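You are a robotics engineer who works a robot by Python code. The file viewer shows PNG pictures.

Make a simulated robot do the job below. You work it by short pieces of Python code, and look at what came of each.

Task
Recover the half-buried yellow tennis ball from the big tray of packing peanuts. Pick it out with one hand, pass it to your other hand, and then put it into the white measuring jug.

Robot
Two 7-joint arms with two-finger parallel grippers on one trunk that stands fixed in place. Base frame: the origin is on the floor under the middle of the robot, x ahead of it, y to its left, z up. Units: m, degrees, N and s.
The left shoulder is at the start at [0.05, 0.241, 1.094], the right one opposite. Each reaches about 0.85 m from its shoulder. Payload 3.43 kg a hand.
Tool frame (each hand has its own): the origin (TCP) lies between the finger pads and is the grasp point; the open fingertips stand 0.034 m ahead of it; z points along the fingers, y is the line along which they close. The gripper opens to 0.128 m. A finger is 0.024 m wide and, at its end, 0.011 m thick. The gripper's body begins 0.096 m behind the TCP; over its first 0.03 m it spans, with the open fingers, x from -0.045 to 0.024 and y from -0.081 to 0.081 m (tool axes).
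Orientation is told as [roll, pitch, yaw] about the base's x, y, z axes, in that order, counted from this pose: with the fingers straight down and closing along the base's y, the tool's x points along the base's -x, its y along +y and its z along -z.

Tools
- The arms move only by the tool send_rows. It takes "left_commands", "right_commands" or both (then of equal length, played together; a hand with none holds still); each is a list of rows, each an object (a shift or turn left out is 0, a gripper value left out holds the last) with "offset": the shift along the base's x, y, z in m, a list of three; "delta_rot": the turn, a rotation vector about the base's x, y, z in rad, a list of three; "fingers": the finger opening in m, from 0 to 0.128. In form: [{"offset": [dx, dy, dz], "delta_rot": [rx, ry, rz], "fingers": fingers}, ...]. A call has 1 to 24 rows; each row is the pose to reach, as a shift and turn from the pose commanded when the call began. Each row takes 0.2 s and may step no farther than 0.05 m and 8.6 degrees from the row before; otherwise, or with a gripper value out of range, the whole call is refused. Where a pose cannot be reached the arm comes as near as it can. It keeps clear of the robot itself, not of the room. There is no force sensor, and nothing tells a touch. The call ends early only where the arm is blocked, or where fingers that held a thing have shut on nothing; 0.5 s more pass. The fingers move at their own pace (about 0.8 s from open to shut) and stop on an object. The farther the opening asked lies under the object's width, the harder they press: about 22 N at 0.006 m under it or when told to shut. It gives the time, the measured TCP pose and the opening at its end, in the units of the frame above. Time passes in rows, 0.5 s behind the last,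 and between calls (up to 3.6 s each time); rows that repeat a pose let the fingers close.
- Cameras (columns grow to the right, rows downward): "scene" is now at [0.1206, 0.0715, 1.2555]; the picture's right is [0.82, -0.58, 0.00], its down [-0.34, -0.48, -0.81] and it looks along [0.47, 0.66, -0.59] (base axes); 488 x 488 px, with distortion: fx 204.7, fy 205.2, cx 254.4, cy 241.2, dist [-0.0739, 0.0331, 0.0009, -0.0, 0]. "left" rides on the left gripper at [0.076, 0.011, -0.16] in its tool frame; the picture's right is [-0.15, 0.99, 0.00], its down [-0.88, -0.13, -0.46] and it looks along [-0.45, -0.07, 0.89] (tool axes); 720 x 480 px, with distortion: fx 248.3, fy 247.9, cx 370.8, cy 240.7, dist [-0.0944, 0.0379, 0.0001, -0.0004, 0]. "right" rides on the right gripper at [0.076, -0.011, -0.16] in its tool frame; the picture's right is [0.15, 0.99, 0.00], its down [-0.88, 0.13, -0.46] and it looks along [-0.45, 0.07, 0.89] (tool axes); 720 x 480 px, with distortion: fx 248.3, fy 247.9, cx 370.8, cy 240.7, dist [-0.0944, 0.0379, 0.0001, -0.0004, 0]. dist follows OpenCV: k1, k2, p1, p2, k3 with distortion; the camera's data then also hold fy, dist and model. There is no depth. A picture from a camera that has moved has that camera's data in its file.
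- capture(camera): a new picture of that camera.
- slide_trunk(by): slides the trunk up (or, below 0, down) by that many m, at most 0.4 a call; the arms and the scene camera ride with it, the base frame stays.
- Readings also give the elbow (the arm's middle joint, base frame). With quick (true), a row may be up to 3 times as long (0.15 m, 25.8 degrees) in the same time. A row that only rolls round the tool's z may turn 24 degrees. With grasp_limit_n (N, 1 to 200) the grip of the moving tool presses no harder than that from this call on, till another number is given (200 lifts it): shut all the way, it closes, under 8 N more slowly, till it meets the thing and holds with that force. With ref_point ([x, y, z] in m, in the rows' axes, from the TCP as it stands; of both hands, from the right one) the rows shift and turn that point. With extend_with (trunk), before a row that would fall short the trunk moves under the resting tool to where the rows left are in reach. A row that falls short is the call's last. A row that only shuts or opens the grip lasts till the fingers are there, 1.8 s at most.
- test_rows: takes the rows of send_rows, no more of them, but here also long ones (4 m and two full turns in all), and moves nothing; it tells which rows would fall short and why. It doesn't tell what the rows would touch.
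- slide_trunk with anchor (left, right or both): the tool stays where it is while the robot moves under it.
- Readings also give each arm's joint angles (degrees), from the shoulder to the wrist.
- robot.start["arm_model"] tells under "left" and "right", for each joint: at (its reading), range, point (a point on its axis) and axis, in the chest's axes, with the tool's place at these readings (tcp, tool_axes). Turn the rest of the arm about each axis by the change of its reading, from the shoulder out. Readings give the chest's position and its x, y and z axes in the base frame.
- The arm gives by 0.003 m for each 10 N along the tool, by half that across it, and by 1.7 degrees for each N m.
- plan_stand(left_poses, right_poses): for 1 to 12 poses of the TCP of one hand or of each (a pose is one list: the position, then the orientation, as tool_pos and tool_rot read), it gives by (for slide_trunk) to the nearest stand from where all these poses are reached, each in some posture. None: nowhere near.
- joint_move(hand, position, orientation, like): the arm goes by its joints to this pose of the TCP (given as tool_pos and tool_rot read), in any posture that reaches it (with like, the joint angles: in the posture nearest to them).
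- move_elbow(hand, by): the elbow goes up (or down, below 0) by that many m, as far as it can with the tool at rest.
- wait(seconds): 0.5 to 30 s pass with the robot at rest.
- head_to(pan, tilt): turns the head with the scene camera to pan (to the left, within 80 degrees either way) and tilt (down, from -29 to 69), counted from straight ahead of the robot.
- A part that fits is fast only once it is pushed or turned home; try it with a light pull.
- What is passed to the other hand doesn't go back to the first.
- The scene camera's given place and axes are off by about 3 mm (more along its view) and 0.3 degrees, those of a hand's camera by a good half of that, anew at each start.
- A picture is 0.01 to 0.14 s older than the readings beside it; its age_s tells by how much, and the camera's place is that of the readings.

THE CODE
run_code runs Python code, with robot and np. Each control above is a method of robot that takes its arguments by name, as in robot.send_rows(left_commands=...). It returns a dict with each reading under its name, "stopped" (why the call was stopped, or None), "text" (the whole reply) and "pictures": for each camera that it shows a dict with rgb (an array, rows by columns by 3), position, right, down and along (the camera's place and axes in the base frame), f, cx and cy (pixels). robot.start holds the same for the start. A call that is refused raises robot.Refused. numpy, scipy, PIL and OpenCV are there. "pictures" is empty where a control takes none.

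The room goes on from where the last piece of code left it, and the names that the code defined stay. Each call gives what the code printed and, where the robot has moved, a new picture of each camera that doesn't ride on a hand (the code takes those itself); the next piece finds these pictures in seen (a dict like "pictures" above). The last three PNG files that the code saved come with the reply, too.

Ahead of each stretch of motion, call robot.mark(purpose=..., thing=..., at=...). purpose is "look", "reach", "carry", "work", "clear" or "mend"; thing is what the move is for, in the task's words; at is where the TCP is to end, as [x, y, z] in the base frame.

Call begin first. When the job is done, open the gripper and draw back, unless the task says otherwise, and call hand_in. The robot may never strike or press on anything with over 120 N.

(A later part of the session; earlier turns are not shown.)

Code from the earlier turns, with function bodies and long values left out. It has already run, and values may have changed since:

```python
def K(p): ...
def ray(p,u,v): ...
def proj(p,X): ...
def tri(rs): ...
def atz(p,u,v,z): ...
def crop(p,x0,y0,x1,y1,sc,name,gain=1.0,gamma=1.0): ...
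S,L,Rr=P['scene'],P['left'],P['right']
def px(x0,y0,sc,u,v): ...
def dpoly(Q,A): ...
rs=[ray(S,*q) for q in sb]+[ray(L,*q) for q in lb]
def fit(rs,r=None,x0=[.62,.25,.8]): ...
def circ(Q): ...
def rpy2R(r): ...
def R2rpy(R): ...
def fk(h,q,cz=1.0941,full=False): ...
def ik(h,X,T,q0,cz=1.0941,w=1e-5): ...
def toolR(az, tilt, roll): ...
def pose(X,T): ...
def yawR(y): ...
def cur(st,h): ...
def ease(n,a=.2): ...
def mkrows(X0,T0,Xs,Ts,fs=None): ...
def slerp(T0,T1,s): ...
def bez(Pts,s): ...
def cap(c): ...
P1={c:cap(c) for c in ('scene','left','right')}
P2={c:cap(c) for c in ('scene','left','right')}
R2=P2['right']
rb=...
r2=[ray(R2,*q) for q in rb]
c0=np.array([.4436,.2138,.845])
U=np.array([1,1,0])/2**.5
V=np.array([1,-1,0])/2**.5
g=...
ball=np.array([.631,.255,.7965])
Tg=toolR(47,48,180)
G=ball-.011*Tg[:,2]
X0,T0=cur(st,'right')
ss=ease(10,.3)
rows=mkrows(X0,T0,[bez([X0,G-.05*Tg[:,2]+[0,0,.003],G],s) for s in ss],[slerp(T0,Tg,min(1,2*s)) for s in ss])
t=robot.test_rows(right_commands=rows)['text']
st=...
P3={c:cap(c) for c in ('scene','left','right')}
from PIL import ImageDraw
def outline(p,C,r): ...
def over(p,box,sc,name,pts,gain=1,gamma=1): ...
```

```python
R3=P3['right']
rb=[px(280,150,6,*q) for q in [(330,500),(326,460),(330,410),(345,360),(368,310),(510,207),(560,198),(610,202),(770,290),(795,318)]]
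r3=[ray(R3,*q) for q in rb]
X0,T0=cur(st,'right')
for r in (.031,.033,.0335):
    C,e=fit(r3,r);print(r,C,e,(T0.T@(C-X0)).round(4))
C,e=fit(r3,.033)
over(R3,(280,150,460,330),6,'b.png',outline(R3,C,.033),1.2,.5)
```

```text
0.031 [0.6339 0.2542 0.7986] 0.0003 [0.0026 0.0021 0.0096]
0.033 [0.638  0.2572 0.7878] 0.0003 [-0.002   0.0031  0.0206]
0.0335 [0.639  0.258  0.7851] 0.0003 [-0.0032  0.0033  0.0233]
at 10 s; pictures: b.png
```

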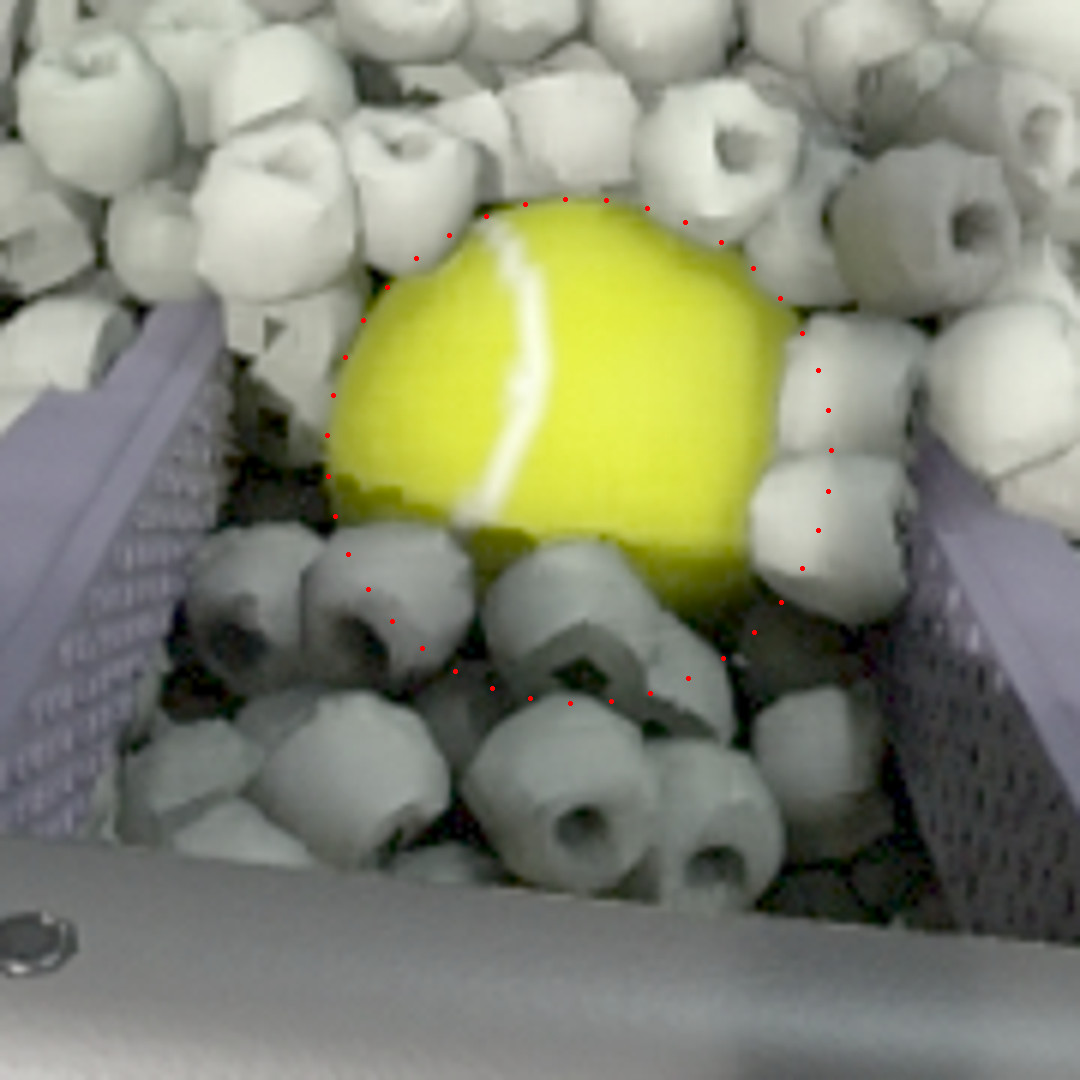

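```python
d=T0@np.array([0,.001,.005])
rows=mkrows(X0,T0,[X0+d*.6,X0+d,X0+d],[T0]*3,[.08,.08,0.0])
t=robot.test_rows(right_commands=rows)['text'];print(t)
if 'every row' in t:
    robot.mark(purpose='reach',thing='yellow tennis ball',at=[float(v) for v in X0+d])
    st=robot.send_rows(right_commands=rows,grasp_limit_n=20);print(st['text'])
R4=cap('right')
crop(R4,280,150,460,330,6,'b.png',1.2,.6)
```

```text
right hand would fall short: row 2, 3 (row 2: the arm would meet the robot's body; short by 0.004 m and 0.0 degrees; no clear posture reaches the last pose from here; it does with the tool turned by [11.0, -10.0, 0.0] degrees about the base axes; with extend_with the robot looks for a place from which the rows are in reach)
at 14 s; pictures: scene, b.png
```

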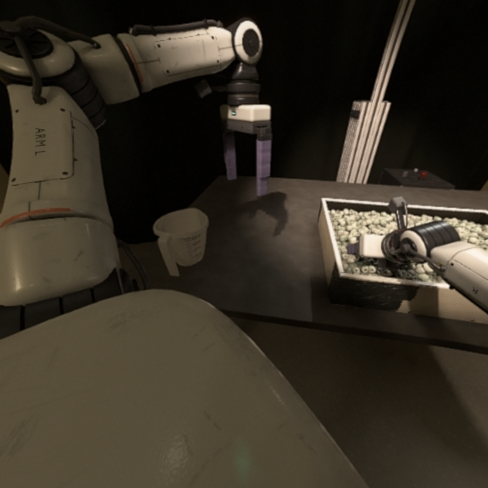

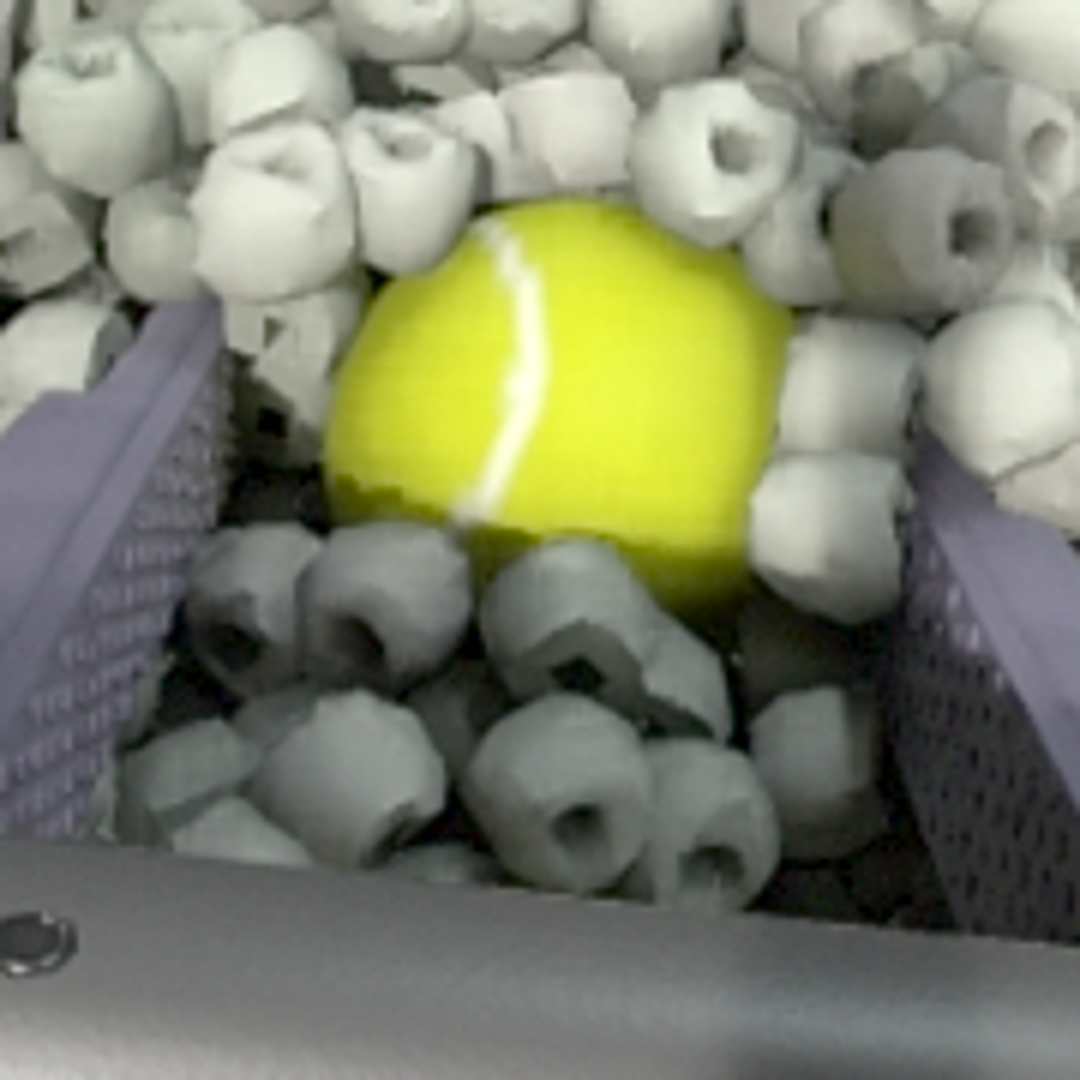

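```python
T1=toolR(47.3,50,180)
rows=mkrows(X0,T0,[X0+d*.6,X0+d,X0+d],[slerp(T0,T1,.6),T1,T1],[.08,.08,0.0])
t=robot.test_rows(right_commands=rows)['text'];print(t)
if 'every row' in t:
    robot.mark(purpose='reach',thing='yellow tennis ball',at=[float(v) for v in X0+d])
    st=robot.send_rows(right_commands=rows,grasp_limit_n=20);print(st['text'])
R4=cap('right')
crop(R4,280,150,460,330,6,'b.png',1.2,.6)
```

```text
every row is in reach
t: 19.5
left_tool_pos: [0.3925, 0.4958, 0.9971]
left_tool_rot: [0.0, -0.1, 0.0]
left_width: 0.1282
left_joint angles: [-9.6, 124.0, 19.0, 81.1, 122.5, -101.1, 3.0]
left_elbow: [0.0963, 0.4964, 1.1668]
right_tool_pos: [0.6292, 0.2505, 0.7992]
right_tool_rot: [0.1, 50.2, -132.7]
right_width: 0.0465
right_joint angles: [86.4, -16.9, -93.8, 43.3, -107.2, 37.4, 22.0]
right_elbow: [0.3385, -0.1304, 0.974]
right joints allow a turn about the tool's z of: [110.0, -190.0]
trunk travel left (down, up): [-0.166, 0.235]
chest position: [0.0003, 0.001, 0.994]
chest axes: [[1.0, 0.0, 0.0], [0.0, 1.0, 0.0], [0.0, 0.0, 1.0]]
head pan, tilt: [54.6, 35.9]
at 20 s; pictures: scene, b.png
```

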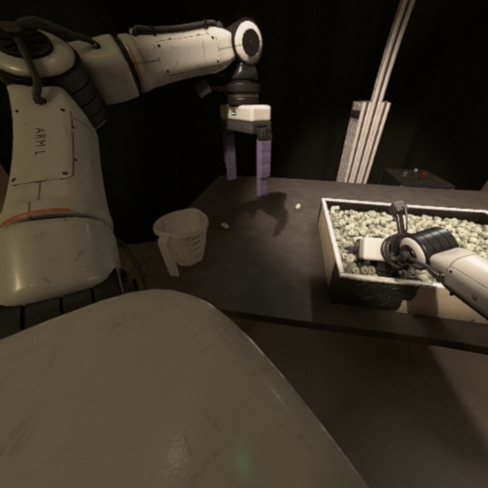

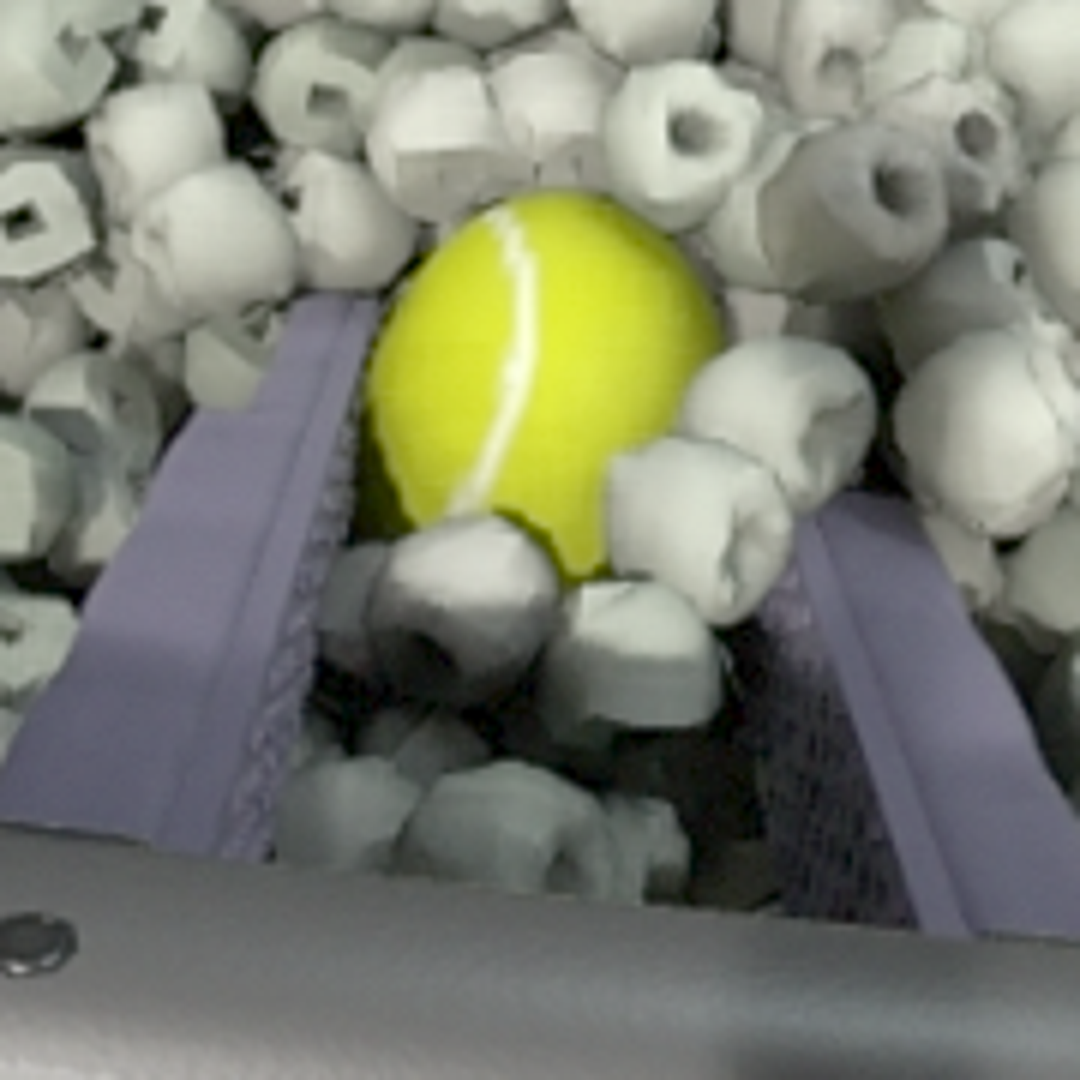

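```python
P4={c:cap(c) for c in ('scene','left','right')}
crop(P4['scene'],0,100,488,488,3,'a.png',1.3,.7)
crop(P4['left'],0,0,720,480,2,'b.png',1.3,.7)
crop(P4['right'],0,0,720,480,2,'c.png',1.2,.7)
```

```text
at 23 s; pictures: a.png, b.png, c.png
```

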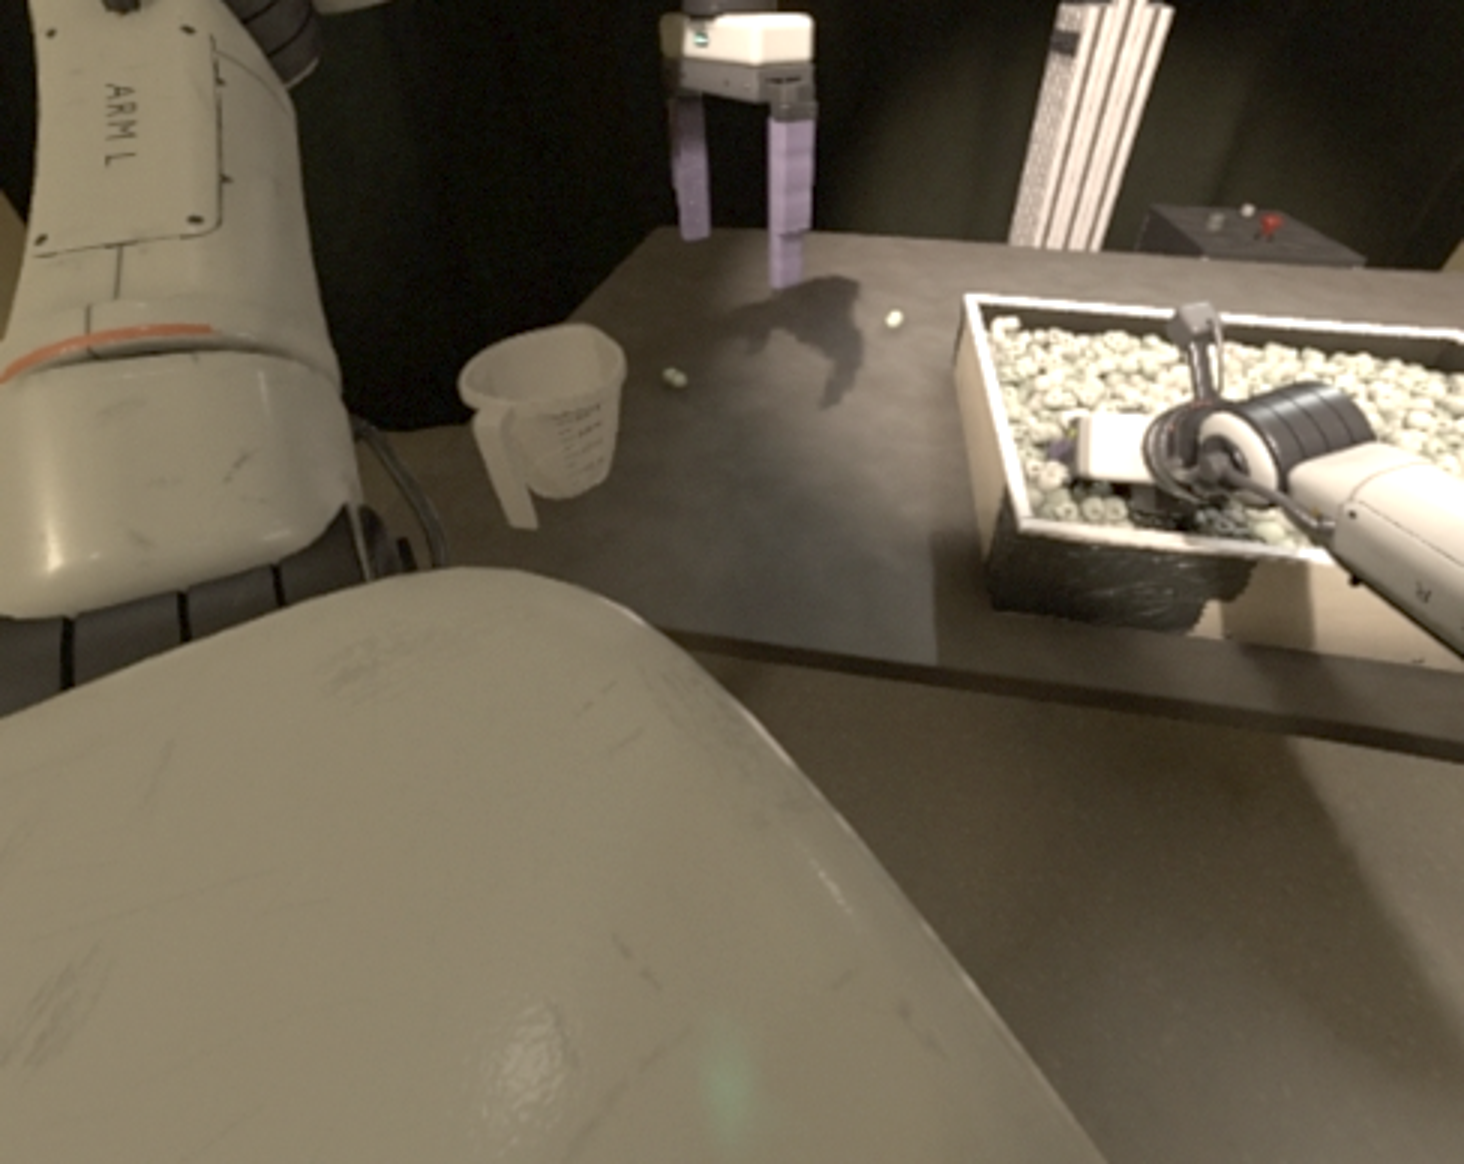

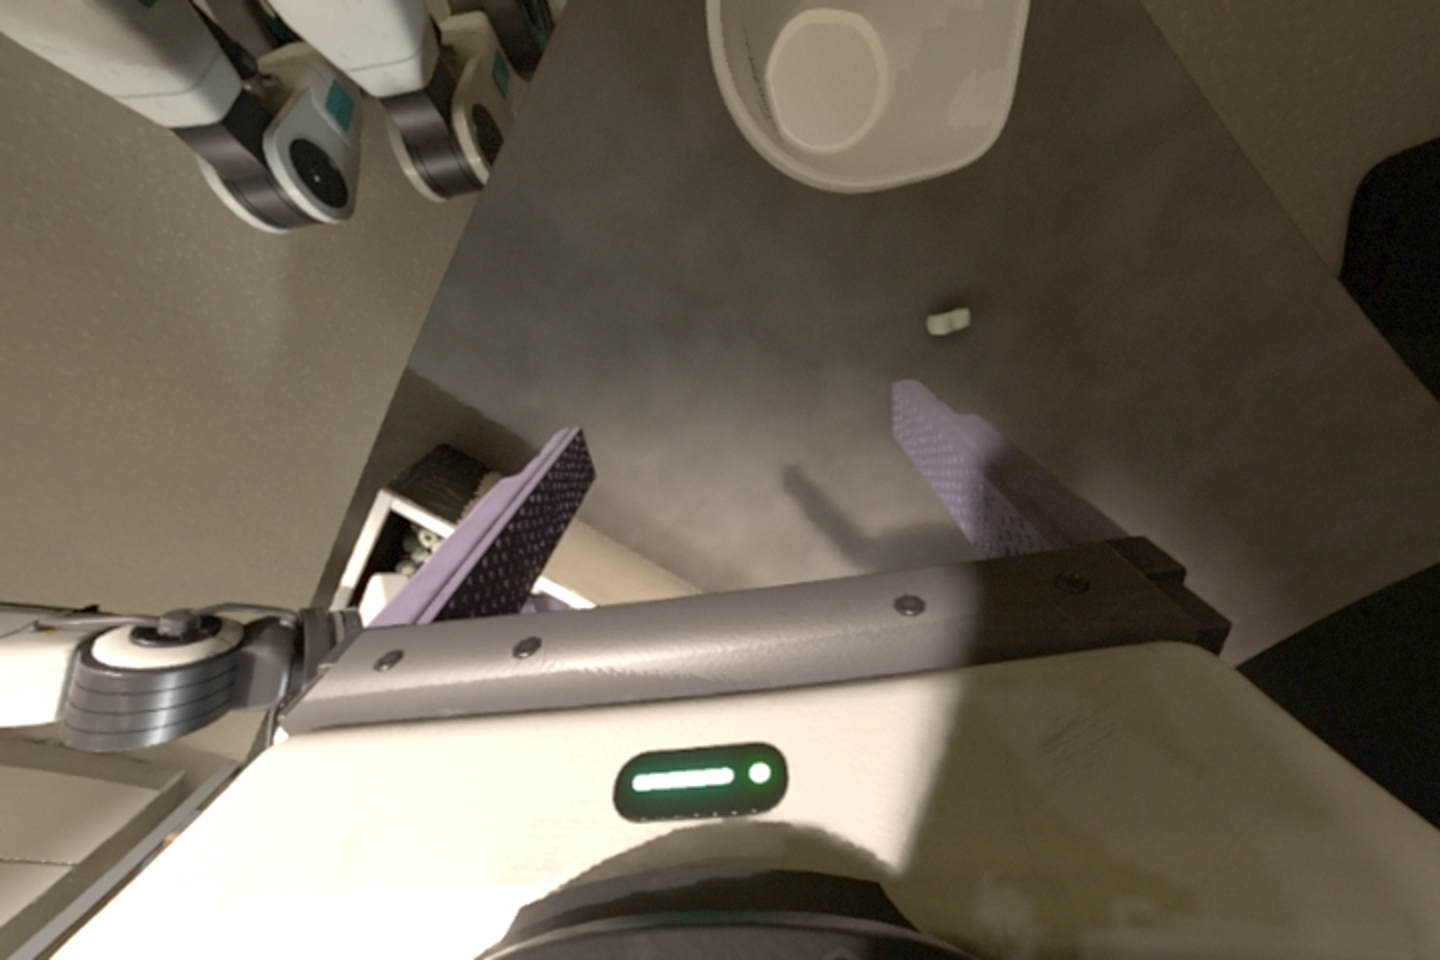

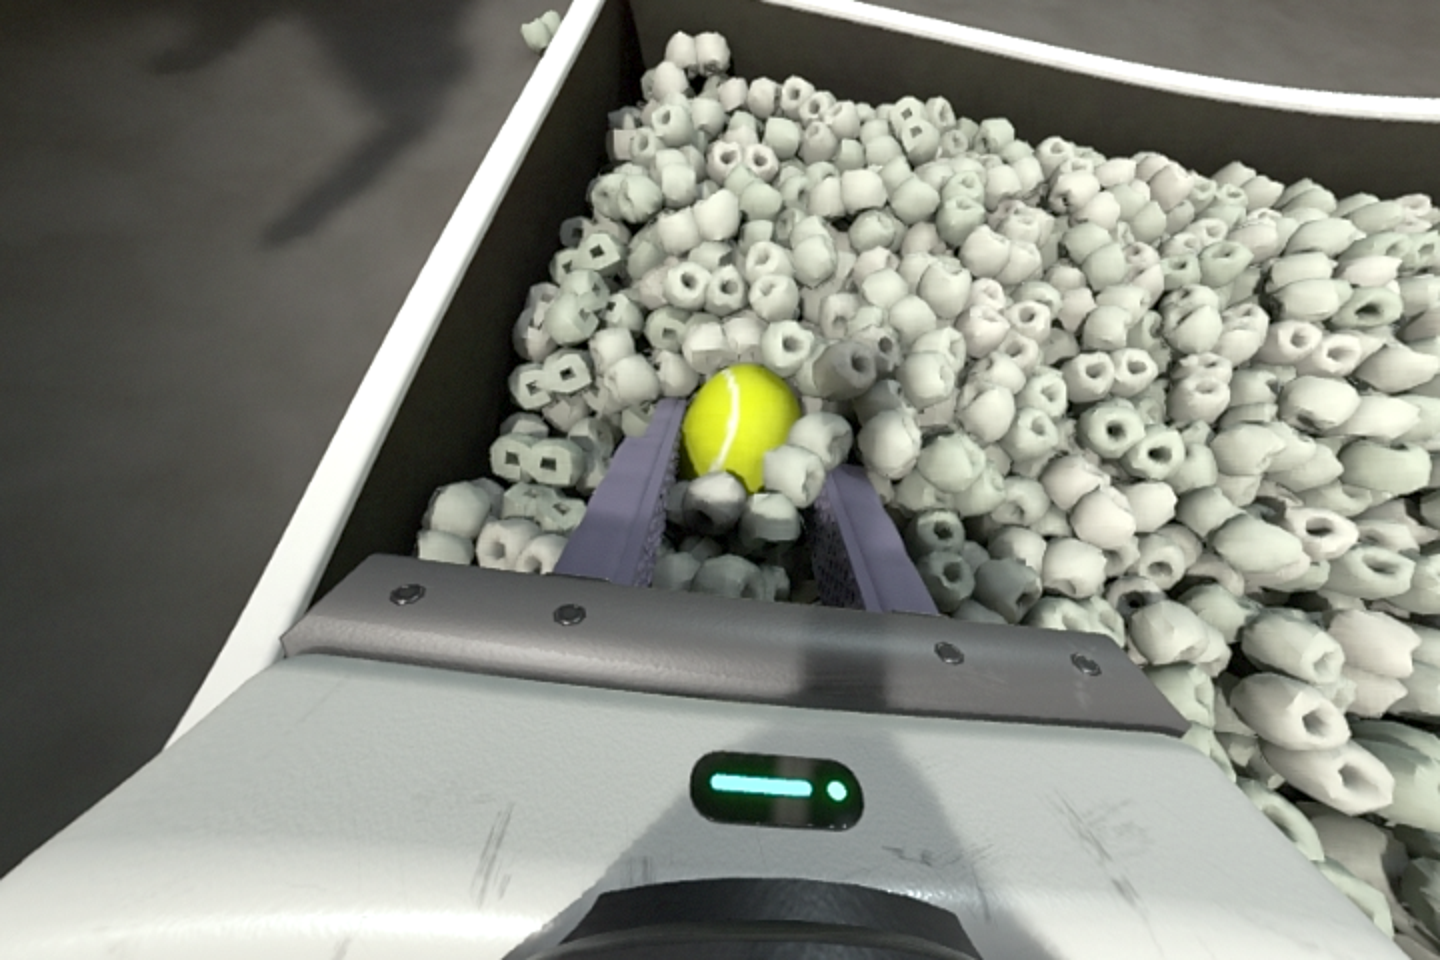

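```python
X0,T0=cur(st,'right')
T1=toolR(50,66,180);X1=np.array([.612,.222,.895])
ss=ease(12,.3)
rows=mkrows(X0,T0,[bez([X0,X0+[-.008,-.008,.05],X1],s) for s in ss],[slerp(T0,T1,s**2) for s in ss])
for s in ss:
    X=bez([X0,X0+[-.008,-.008,.05],X1],s);T=slerp(T0,T1,s**2)
    Q=X+g@T.T-c0;u=Q@U;v=Q@V;h=Q[:,2]
    print(np.hypot(np.maximum(0,np.abs(u-.005)-.005),np.maximum(h,0)).min().round(3),np.hypot(np.maximum(0,np.abs(v-.005)-.005),np.maximum(h,0)).min().round(3),end=' | ')
t=robot.test_rows(right_commands=rows)['text'];print(t)
if 'every row' in t:
    robot.mark(purpose='carry',thing='yellow tennis ball',at=[float(v) for v in X1])
    st=robot.send_rows(right_commands=rows,grasp_limit_n=10);print(st['text'])
P5={c:cap(c) for c in ('scene','left','right')}
crop(P5['scene'],288,140,488,320,6,'a.png',1.1,.8)
crop(P5['left'],0,0,720,480,2,'b.png',1.3,.7)
crop(P5['right'],0,0,720,480,2,'c.png',1.2,.7)
```

```text
0.013 0.018 | 0.016 0.018 | 0.02 0.018 | 0.025 0.02 | 0.03 0.025 | 0.034 0.032 | 0.037 0.039 | 0.04 0.045 | 0.043 0.051 | 0.046 0.055 | 0.048 0.057 | 0.048 0.058 | every row is in reach
t: 29.5
left_tool_pos: [0.3925, 0.4958, 0.9971]
left_tool_rot: [0.0, -0.1, 0.0]
left_width: 0.1282
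left_joint angles: [-9.7, 124.1, 19.1, 80.8, 122.6, -101.3, 2.9]
left_elbow: [0.1007, 0.4946, 1.1628]
right_tool_pos: [0.6137, 0.2234, 0.8973]
right_tool_rot: [-0.5, 65.7, -130.4]
right_width: 0.0496
right_joint angles: [89.9, -0.2, -89.6, 71.1, -128.4, 32.1, 43.0]
right_elbow: [0.3584, -0.2207, 0.9895]
right joints allow a turn about the tool's z of: [160.0, -300.0]
trunk travel left (down, up): [-0.166, 0.235]
chest position: [-0.0002, -0.0005, 0.9925]
chest axes: [[1.0, 0.0, 0.0], [0.0, 1.0, -0.0001], [0.0, 0.0001, 1.0]]
head pan, tilt: [54.6, 35.9]
at 30 s; pictures: scene, a.png, b.png, c.png
```

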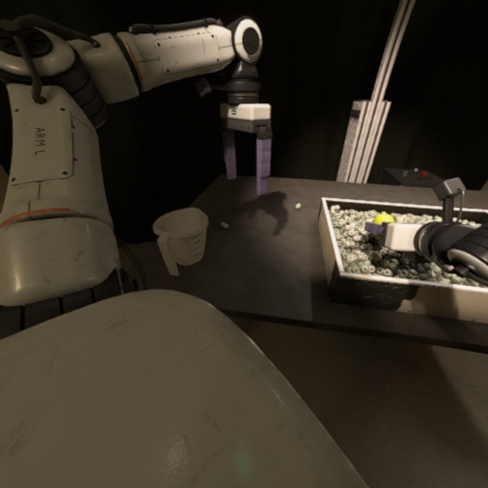

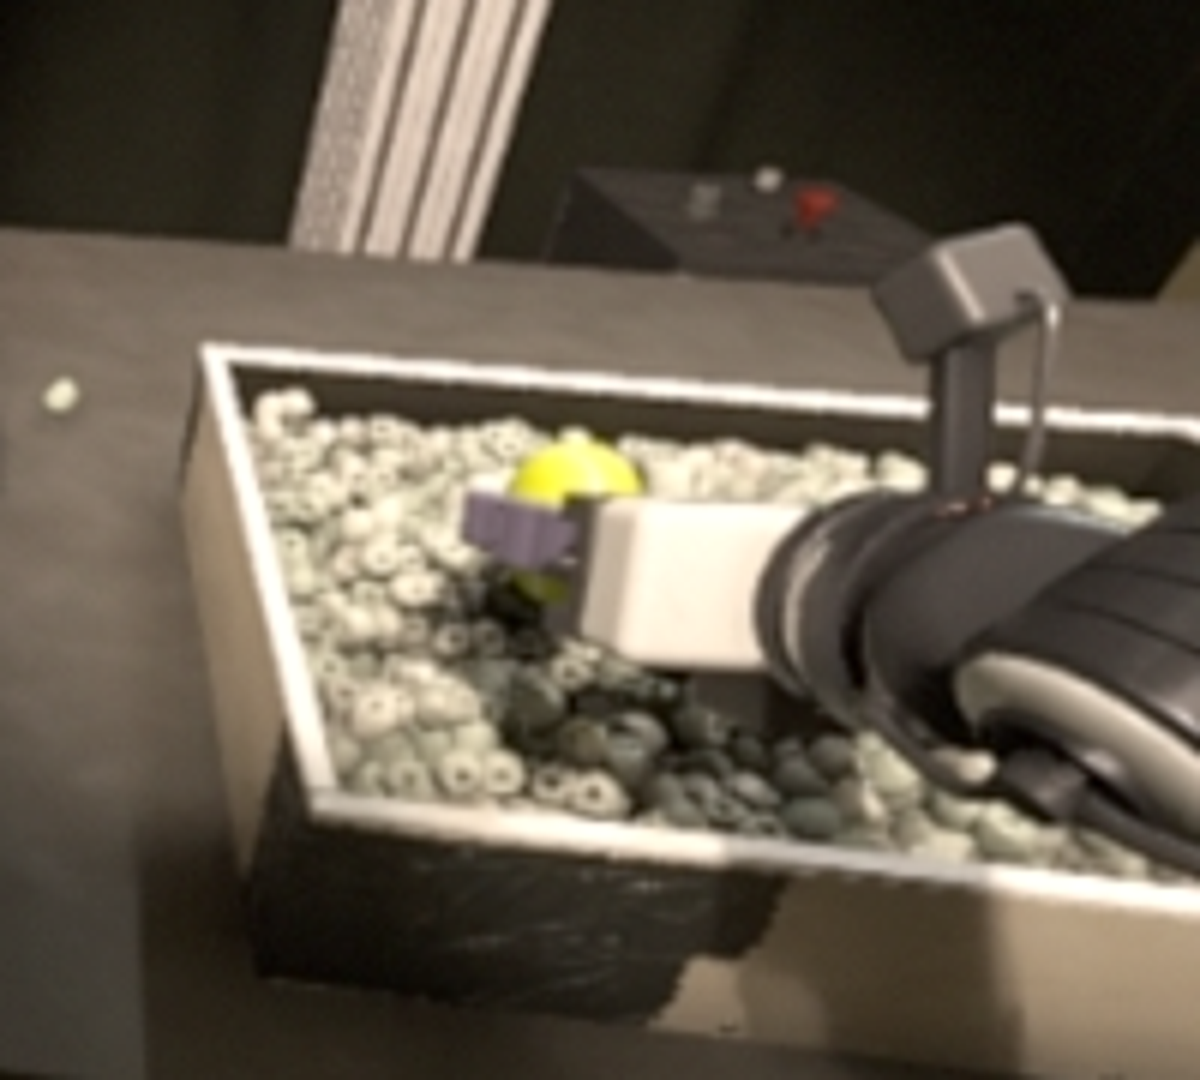

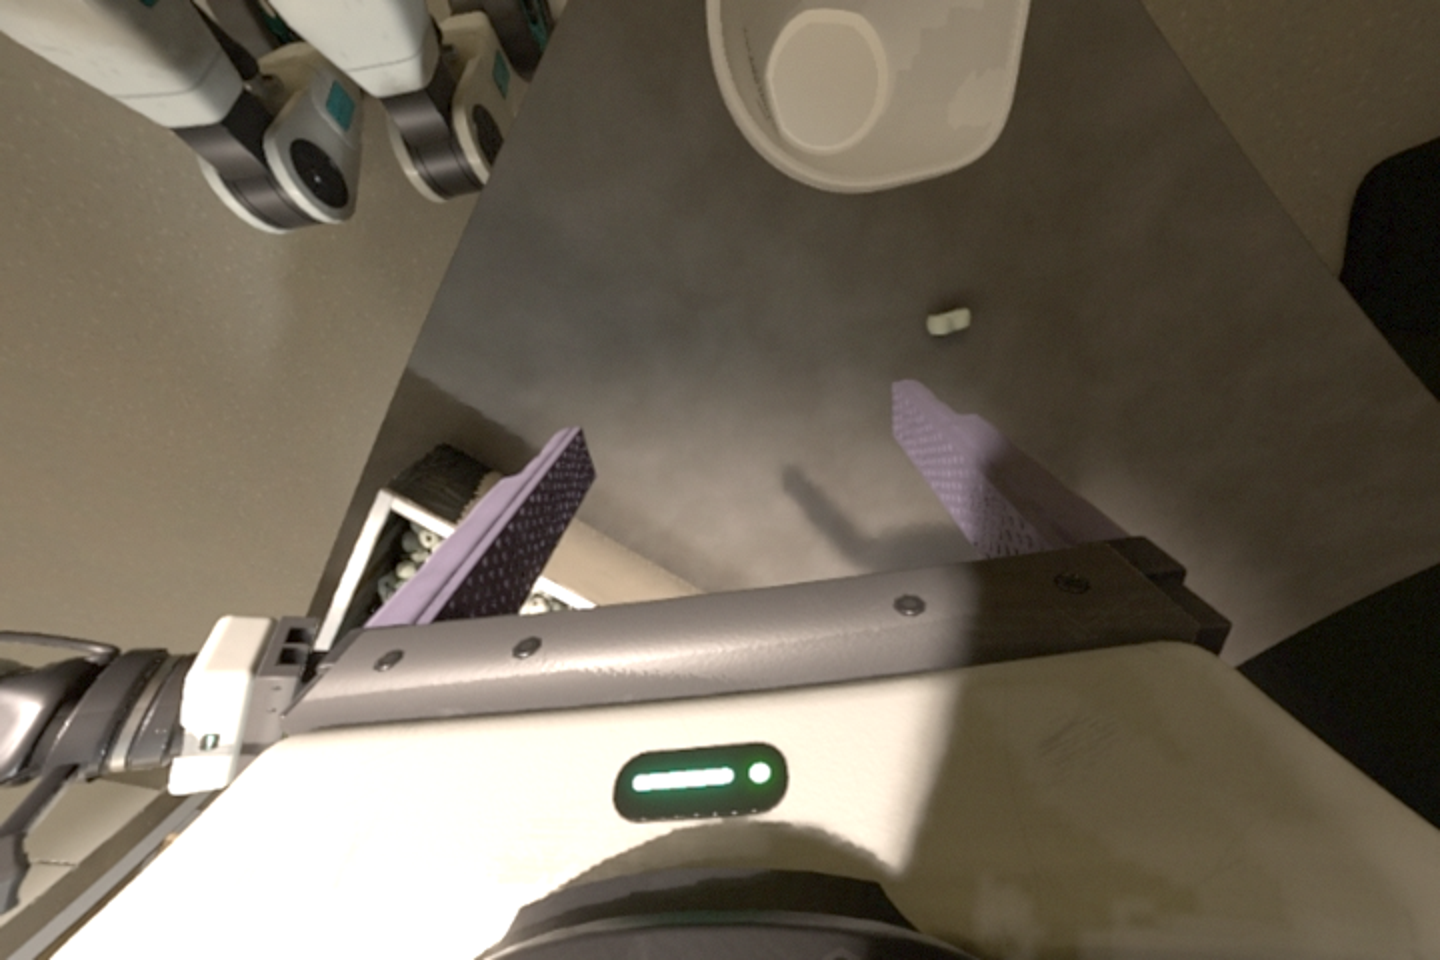

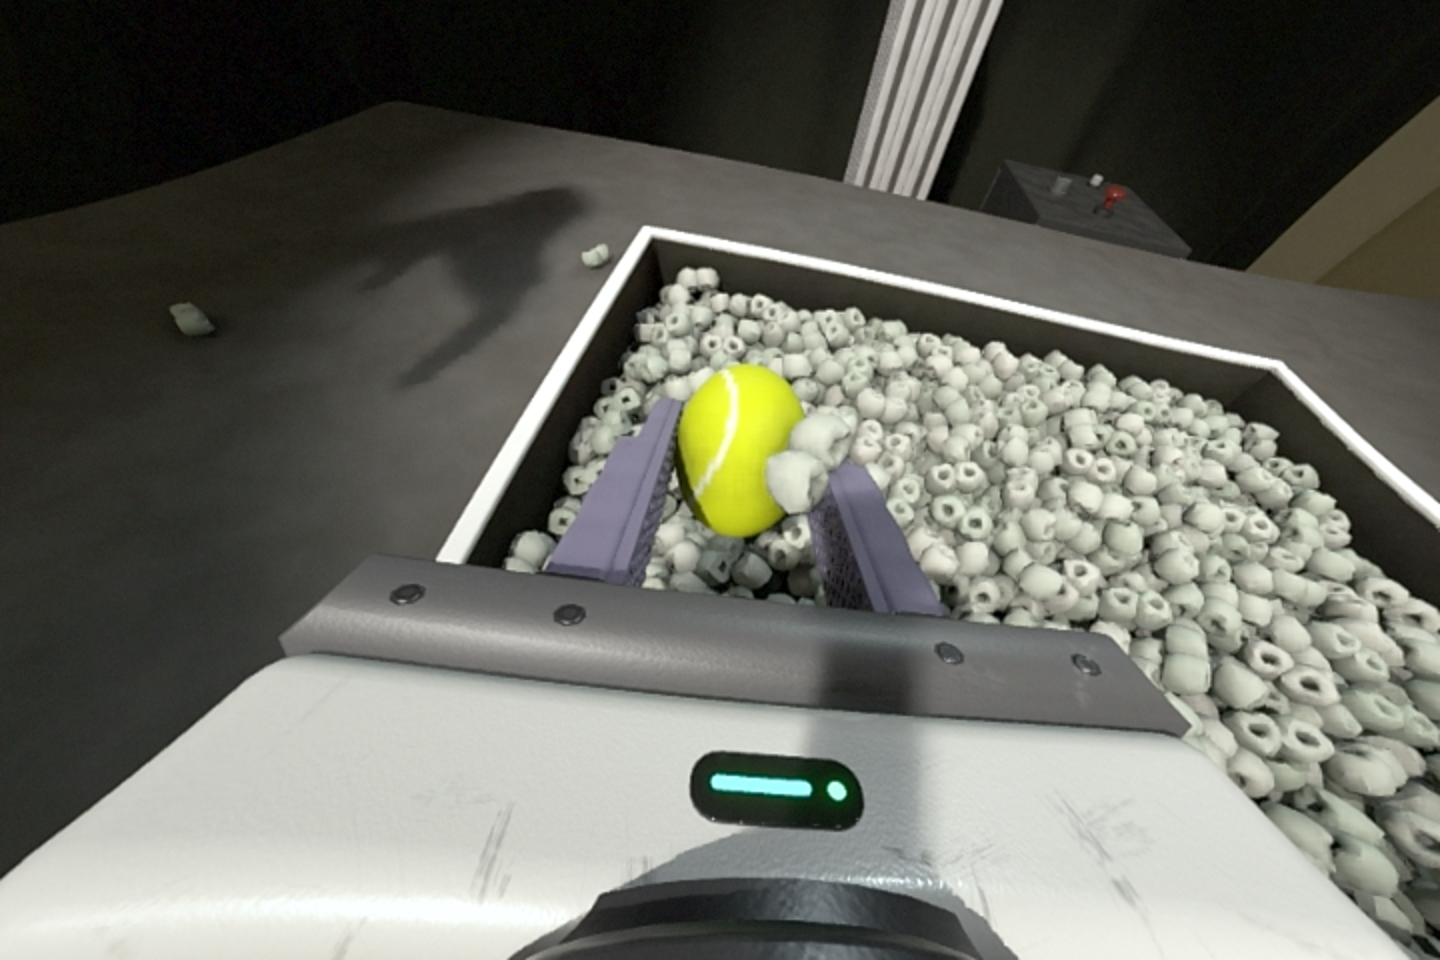

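```python
S5,L5,R5=P5['scene'],P5['left'],P5['right']
XR,TR=cur(st,'right');XL,TL=cur(st,'left');cz=st['chest position'][2]
C,e=tri([ray(R5,*px(0,0,2,743,450)),ray(S5,*px(288,140,6,578,522))]);print(C,e,TR.T@(C-XR))
pa=tri([ray(R5,*px(0,0,2,191,319)),ray(L5,*px(0,0,2,948,322)),ray(P4['scene'],*px(0,100,3,674,378))]);print('peanut A',pa)
pb=tri([ray(R5,*px(0,0,2,595,256)),ray(S5,*px(288,140,6,60,394))]);print('peanut B',pb)
bo=np.array([0,0,.018])
H=np.array([.612,.226,.94])
TH=toolR(54,74,180+55);print(TH.round(2))
XH=H-TH@bo
zL=TH[:,1];yL=-TH[:,0];TLh=np.c_[np.cross(yL,zL),yL,zL]
preL=H-.105*zL
ss=ease(15,.25)
XsR=[bez([XR,XR+[0,0,.035],XH],s) for s in ss];TsR=[slerp(TR,TH,s) for s in ss]
XsL=[bez([XL,preL-.07*zL,preL],s) for s in ss];TsL=[slerp(TL,TLh,s) for s in ss]
q=np.array(st['left_joint angles']);p=np.array(st['right_joint angles'])
for X,T,Y,W in zip(XsL+[H-.015*zL],TsL+[TLh],XsR+[XH],TsR+[TH]):
    q,e=ik('left',X,T,q,cz);p,f=ik('right',Y,W,p,cz)
    print(X.round(3),q.round(0),round(e,4),p.round(0),round(f,4),(Y+g@W.T)[:,2].min().round(3))
rowsR=mkrows(XR,TR,XsR,TsR);rowsL=mkrows(XL,TL,XsL,TsL,[.128 if s<.3 else .105 for s in ss])
print(robot.test_rows(left_commands=rowsL+mkrows(XL,TL,[H-.06*zL,H-.015*zL],[TLh]*2),right_commands=rowsR+rowsR[-1:]*2)['text'])
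```

```text
[0.61599626 0.22697323 0.89827485] [np.float64(0.0011432510485897343), np.float64(0.0011432510485898388)] [ 0.00262071 -0.00053719  0.00344012]
peanut A (array([0.40076549, 0.65772824, 0.76088442]), [np.float64(0.0004917603912118385), np.float64(0.0006895507480075007), np.float64(0.0008903116028523519)])
peanut B (array([0.72891282, 0.60996628, 0.76668115]), [np.float64(0.0012252569809121277), np.float64(0.001225256980912265)])
[[ 0.76  0.33  0.57]
 [-0.35 -0.52  0.78]
 [ 0.55 -0.79 -0.28]]
[0.396 0.491 0.999] [ -11.  125.   20.   80.  124. -101.    4.] 0.0 [  90.   -0.  -89.   71. -128.   32.   43.] 0.0 0.895
[0.408 0.479 1.005] [ -14.  127.   21.   78.  127. -100.    6.] 0.0 [  90.   -0.  -89.   71. -128.   32.   44.] 0.0 0.895
[0.426 0.459 1.013] [-18. 130.  24.  74. 131. -99.   9.] 0.0 [  89.    0.  -87.   71. -127.   32.   46.] 0.0 0.894
[0.449 0.433 1.023] [-22. 134.  26.  69. 137. -99.  14.] 0.0 [  88.    0.  -86.   71. -127.   32.   49.] 0.0 0.893
[0.472 0.407 1.032] [-26. 137.  28.  65. 142. -98.  19.] 0.0 [  88.    1.  -84.   71. -127.   33.   52.] 0.0 0.891
[0.493 0.383 1.038] [-30. 140.  30.  61. 146. -97.  24.] 0.0 [  87.    1.  -82.   72. -127.   33.   55.] 0.0 0.89
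[0.511 0.362 1.043] [-32. 142.  31.  58. 150. -95.  30.] 0.0 [  86.    1.  -80.   73. -128.   33.   58.] 0.0 0.888
[0.528 0.343 1.045] [-34. 143.  32.  56. 153. -93.  35.] 0.0 [  84.    2.  -79.   73. -128.   34.   62.] 0.0 0.887
[0.542 0.326 1.045] [-35. 144.  33.  56. 156. -90.  41.] 0.0 [  83.    2.  -77.   74. -129.   34.   66.] 0.0 0.886
[0.554 0.311 1.043] [-36. 144.  33.  58. 158. -86.  46.] 0.0 [  82.    2.  -75.   75. -130.   35.   70.] 0.0 0.885
[0.564 0.299 1.039] [-36. 143.  33.  60. 160. -81.  51.] 0.0 [  80.    2.  -73.   76. -132.   35.   74.] 0.0 0.884
[0.571 0.29  1.033] [-35. 142.  32.  64. 161. -75.  56.] 0.0 [  79.    3.  -71.   77. -133.   36.   77.] 0.0 0.883
[0.575 0.284 1.027] [-35. 141.  32.  67. 162. -71.  59.] 0.0 [  78.    3.  -70.   78. -134.   36.   80.] 0.0 0.883
[0.577 0.281 1.024] [-34. 140.  31.  69. 162. -69.  61.] 0.0 [  77.    3.  -69.   78. -135.   36.   82.] 0.0 0.883
[0.577 0.281 1.023] [-34. 140.  31.  70. 162. -68.  62.] 0.0 [  77.    3.  -69.   78. -135.   37.   82.] 0.0 0.883
[0.607 0.234 0.952] [-43. 143.  33.  73. 162. -56.  62.] 0.0 [  77.    3.  -69.   78. -135.   37.   82.] 0.0 0.883
every row is in reach
at 30 s; pictures: scene
```

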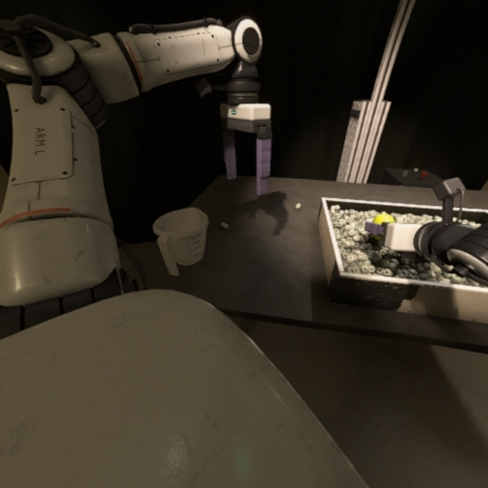

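```python
bo=np.array([0,0,.014])
H=np.array([.614,.228,.932]);XH=H-TH@bo;preL=H-.105*zL
XsR=[bez([XR,XH],s) for s in ss]
XsL=[bez([XL,preL-.06*zL,preL],s) for s in ss]
rowsR=mkrows(XR,TR,XsR,TsR);rowsL=mkrows(XL,TL,XsL,TsL,[.128 if s<.3 else .1 for s in ss])
t=robot.test_rows(left_commands=rowsL+mkrows(XL,TL,[H-.06*zL,H-.012*zL],[TLh]*2),right_commands=rowsR+rowsR[-1:]*2)['text'];print(t)
if 'every row' in t:
    robot.mark(purpose='carry',thing='yellow tennis ball',at=[float(v) for v in XH])
    st=robot.send_rows(left_commands=rowsL,right_commands=rowsR);print(st['text'])
P6={c:cap(c) for c in ('scene','left','right')}
crop(P6['scene'],288,120,488,300,6,'a.png',1.1,.8)
crop(P6['left'],0,0,720,480,2,'b.png',1.1,.8)
crop(P6['right'],0,0,720,480,2,'c.png',1.2,.7)
```

```text
every row is in reach
t: 33.1
left_tool_pos: [0.5773, 0.2846, 1.0166]
left_tool_rot: [-35.2, 16.2, 53.7]
left_width: 0.1001
left_joint angles: [-43.6, 132.0, 51.6, 69.9, 144.5, -71.9, 70.6]
left_elbow: [0.21, 0.4602, 1.1444]
right_tool_pos: [0.604, 0.2158, 0.9349]
right_tool_rot: [-71.0, 33.4, 154.5]
right_width: 0.0495
right_joint angles: [74.6, 1.5, -67.9, 77.0, -136.9, 35.9, 81.1]
right_elbow: [0.3526, -0.2307, 0.9166]
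left joints allow a turn about the tool's z of: [250.0, -110.0]
right joints allow a turn about the tool's z of: [100.0, -330.0]
trunk travel left (down, up): [-0.166, 0.235]
chest position: [0.0004, 0.0005, 0.9947]
chest axes: [[1.0, 0.0, 0.0], [0.0, 1.0, 0.0], [0.0, 0.0, 1.0]]
head pan, tilt: [54.6, 35.9]
at 33 s; pictures: scene, a.png, b.png, c.png
```

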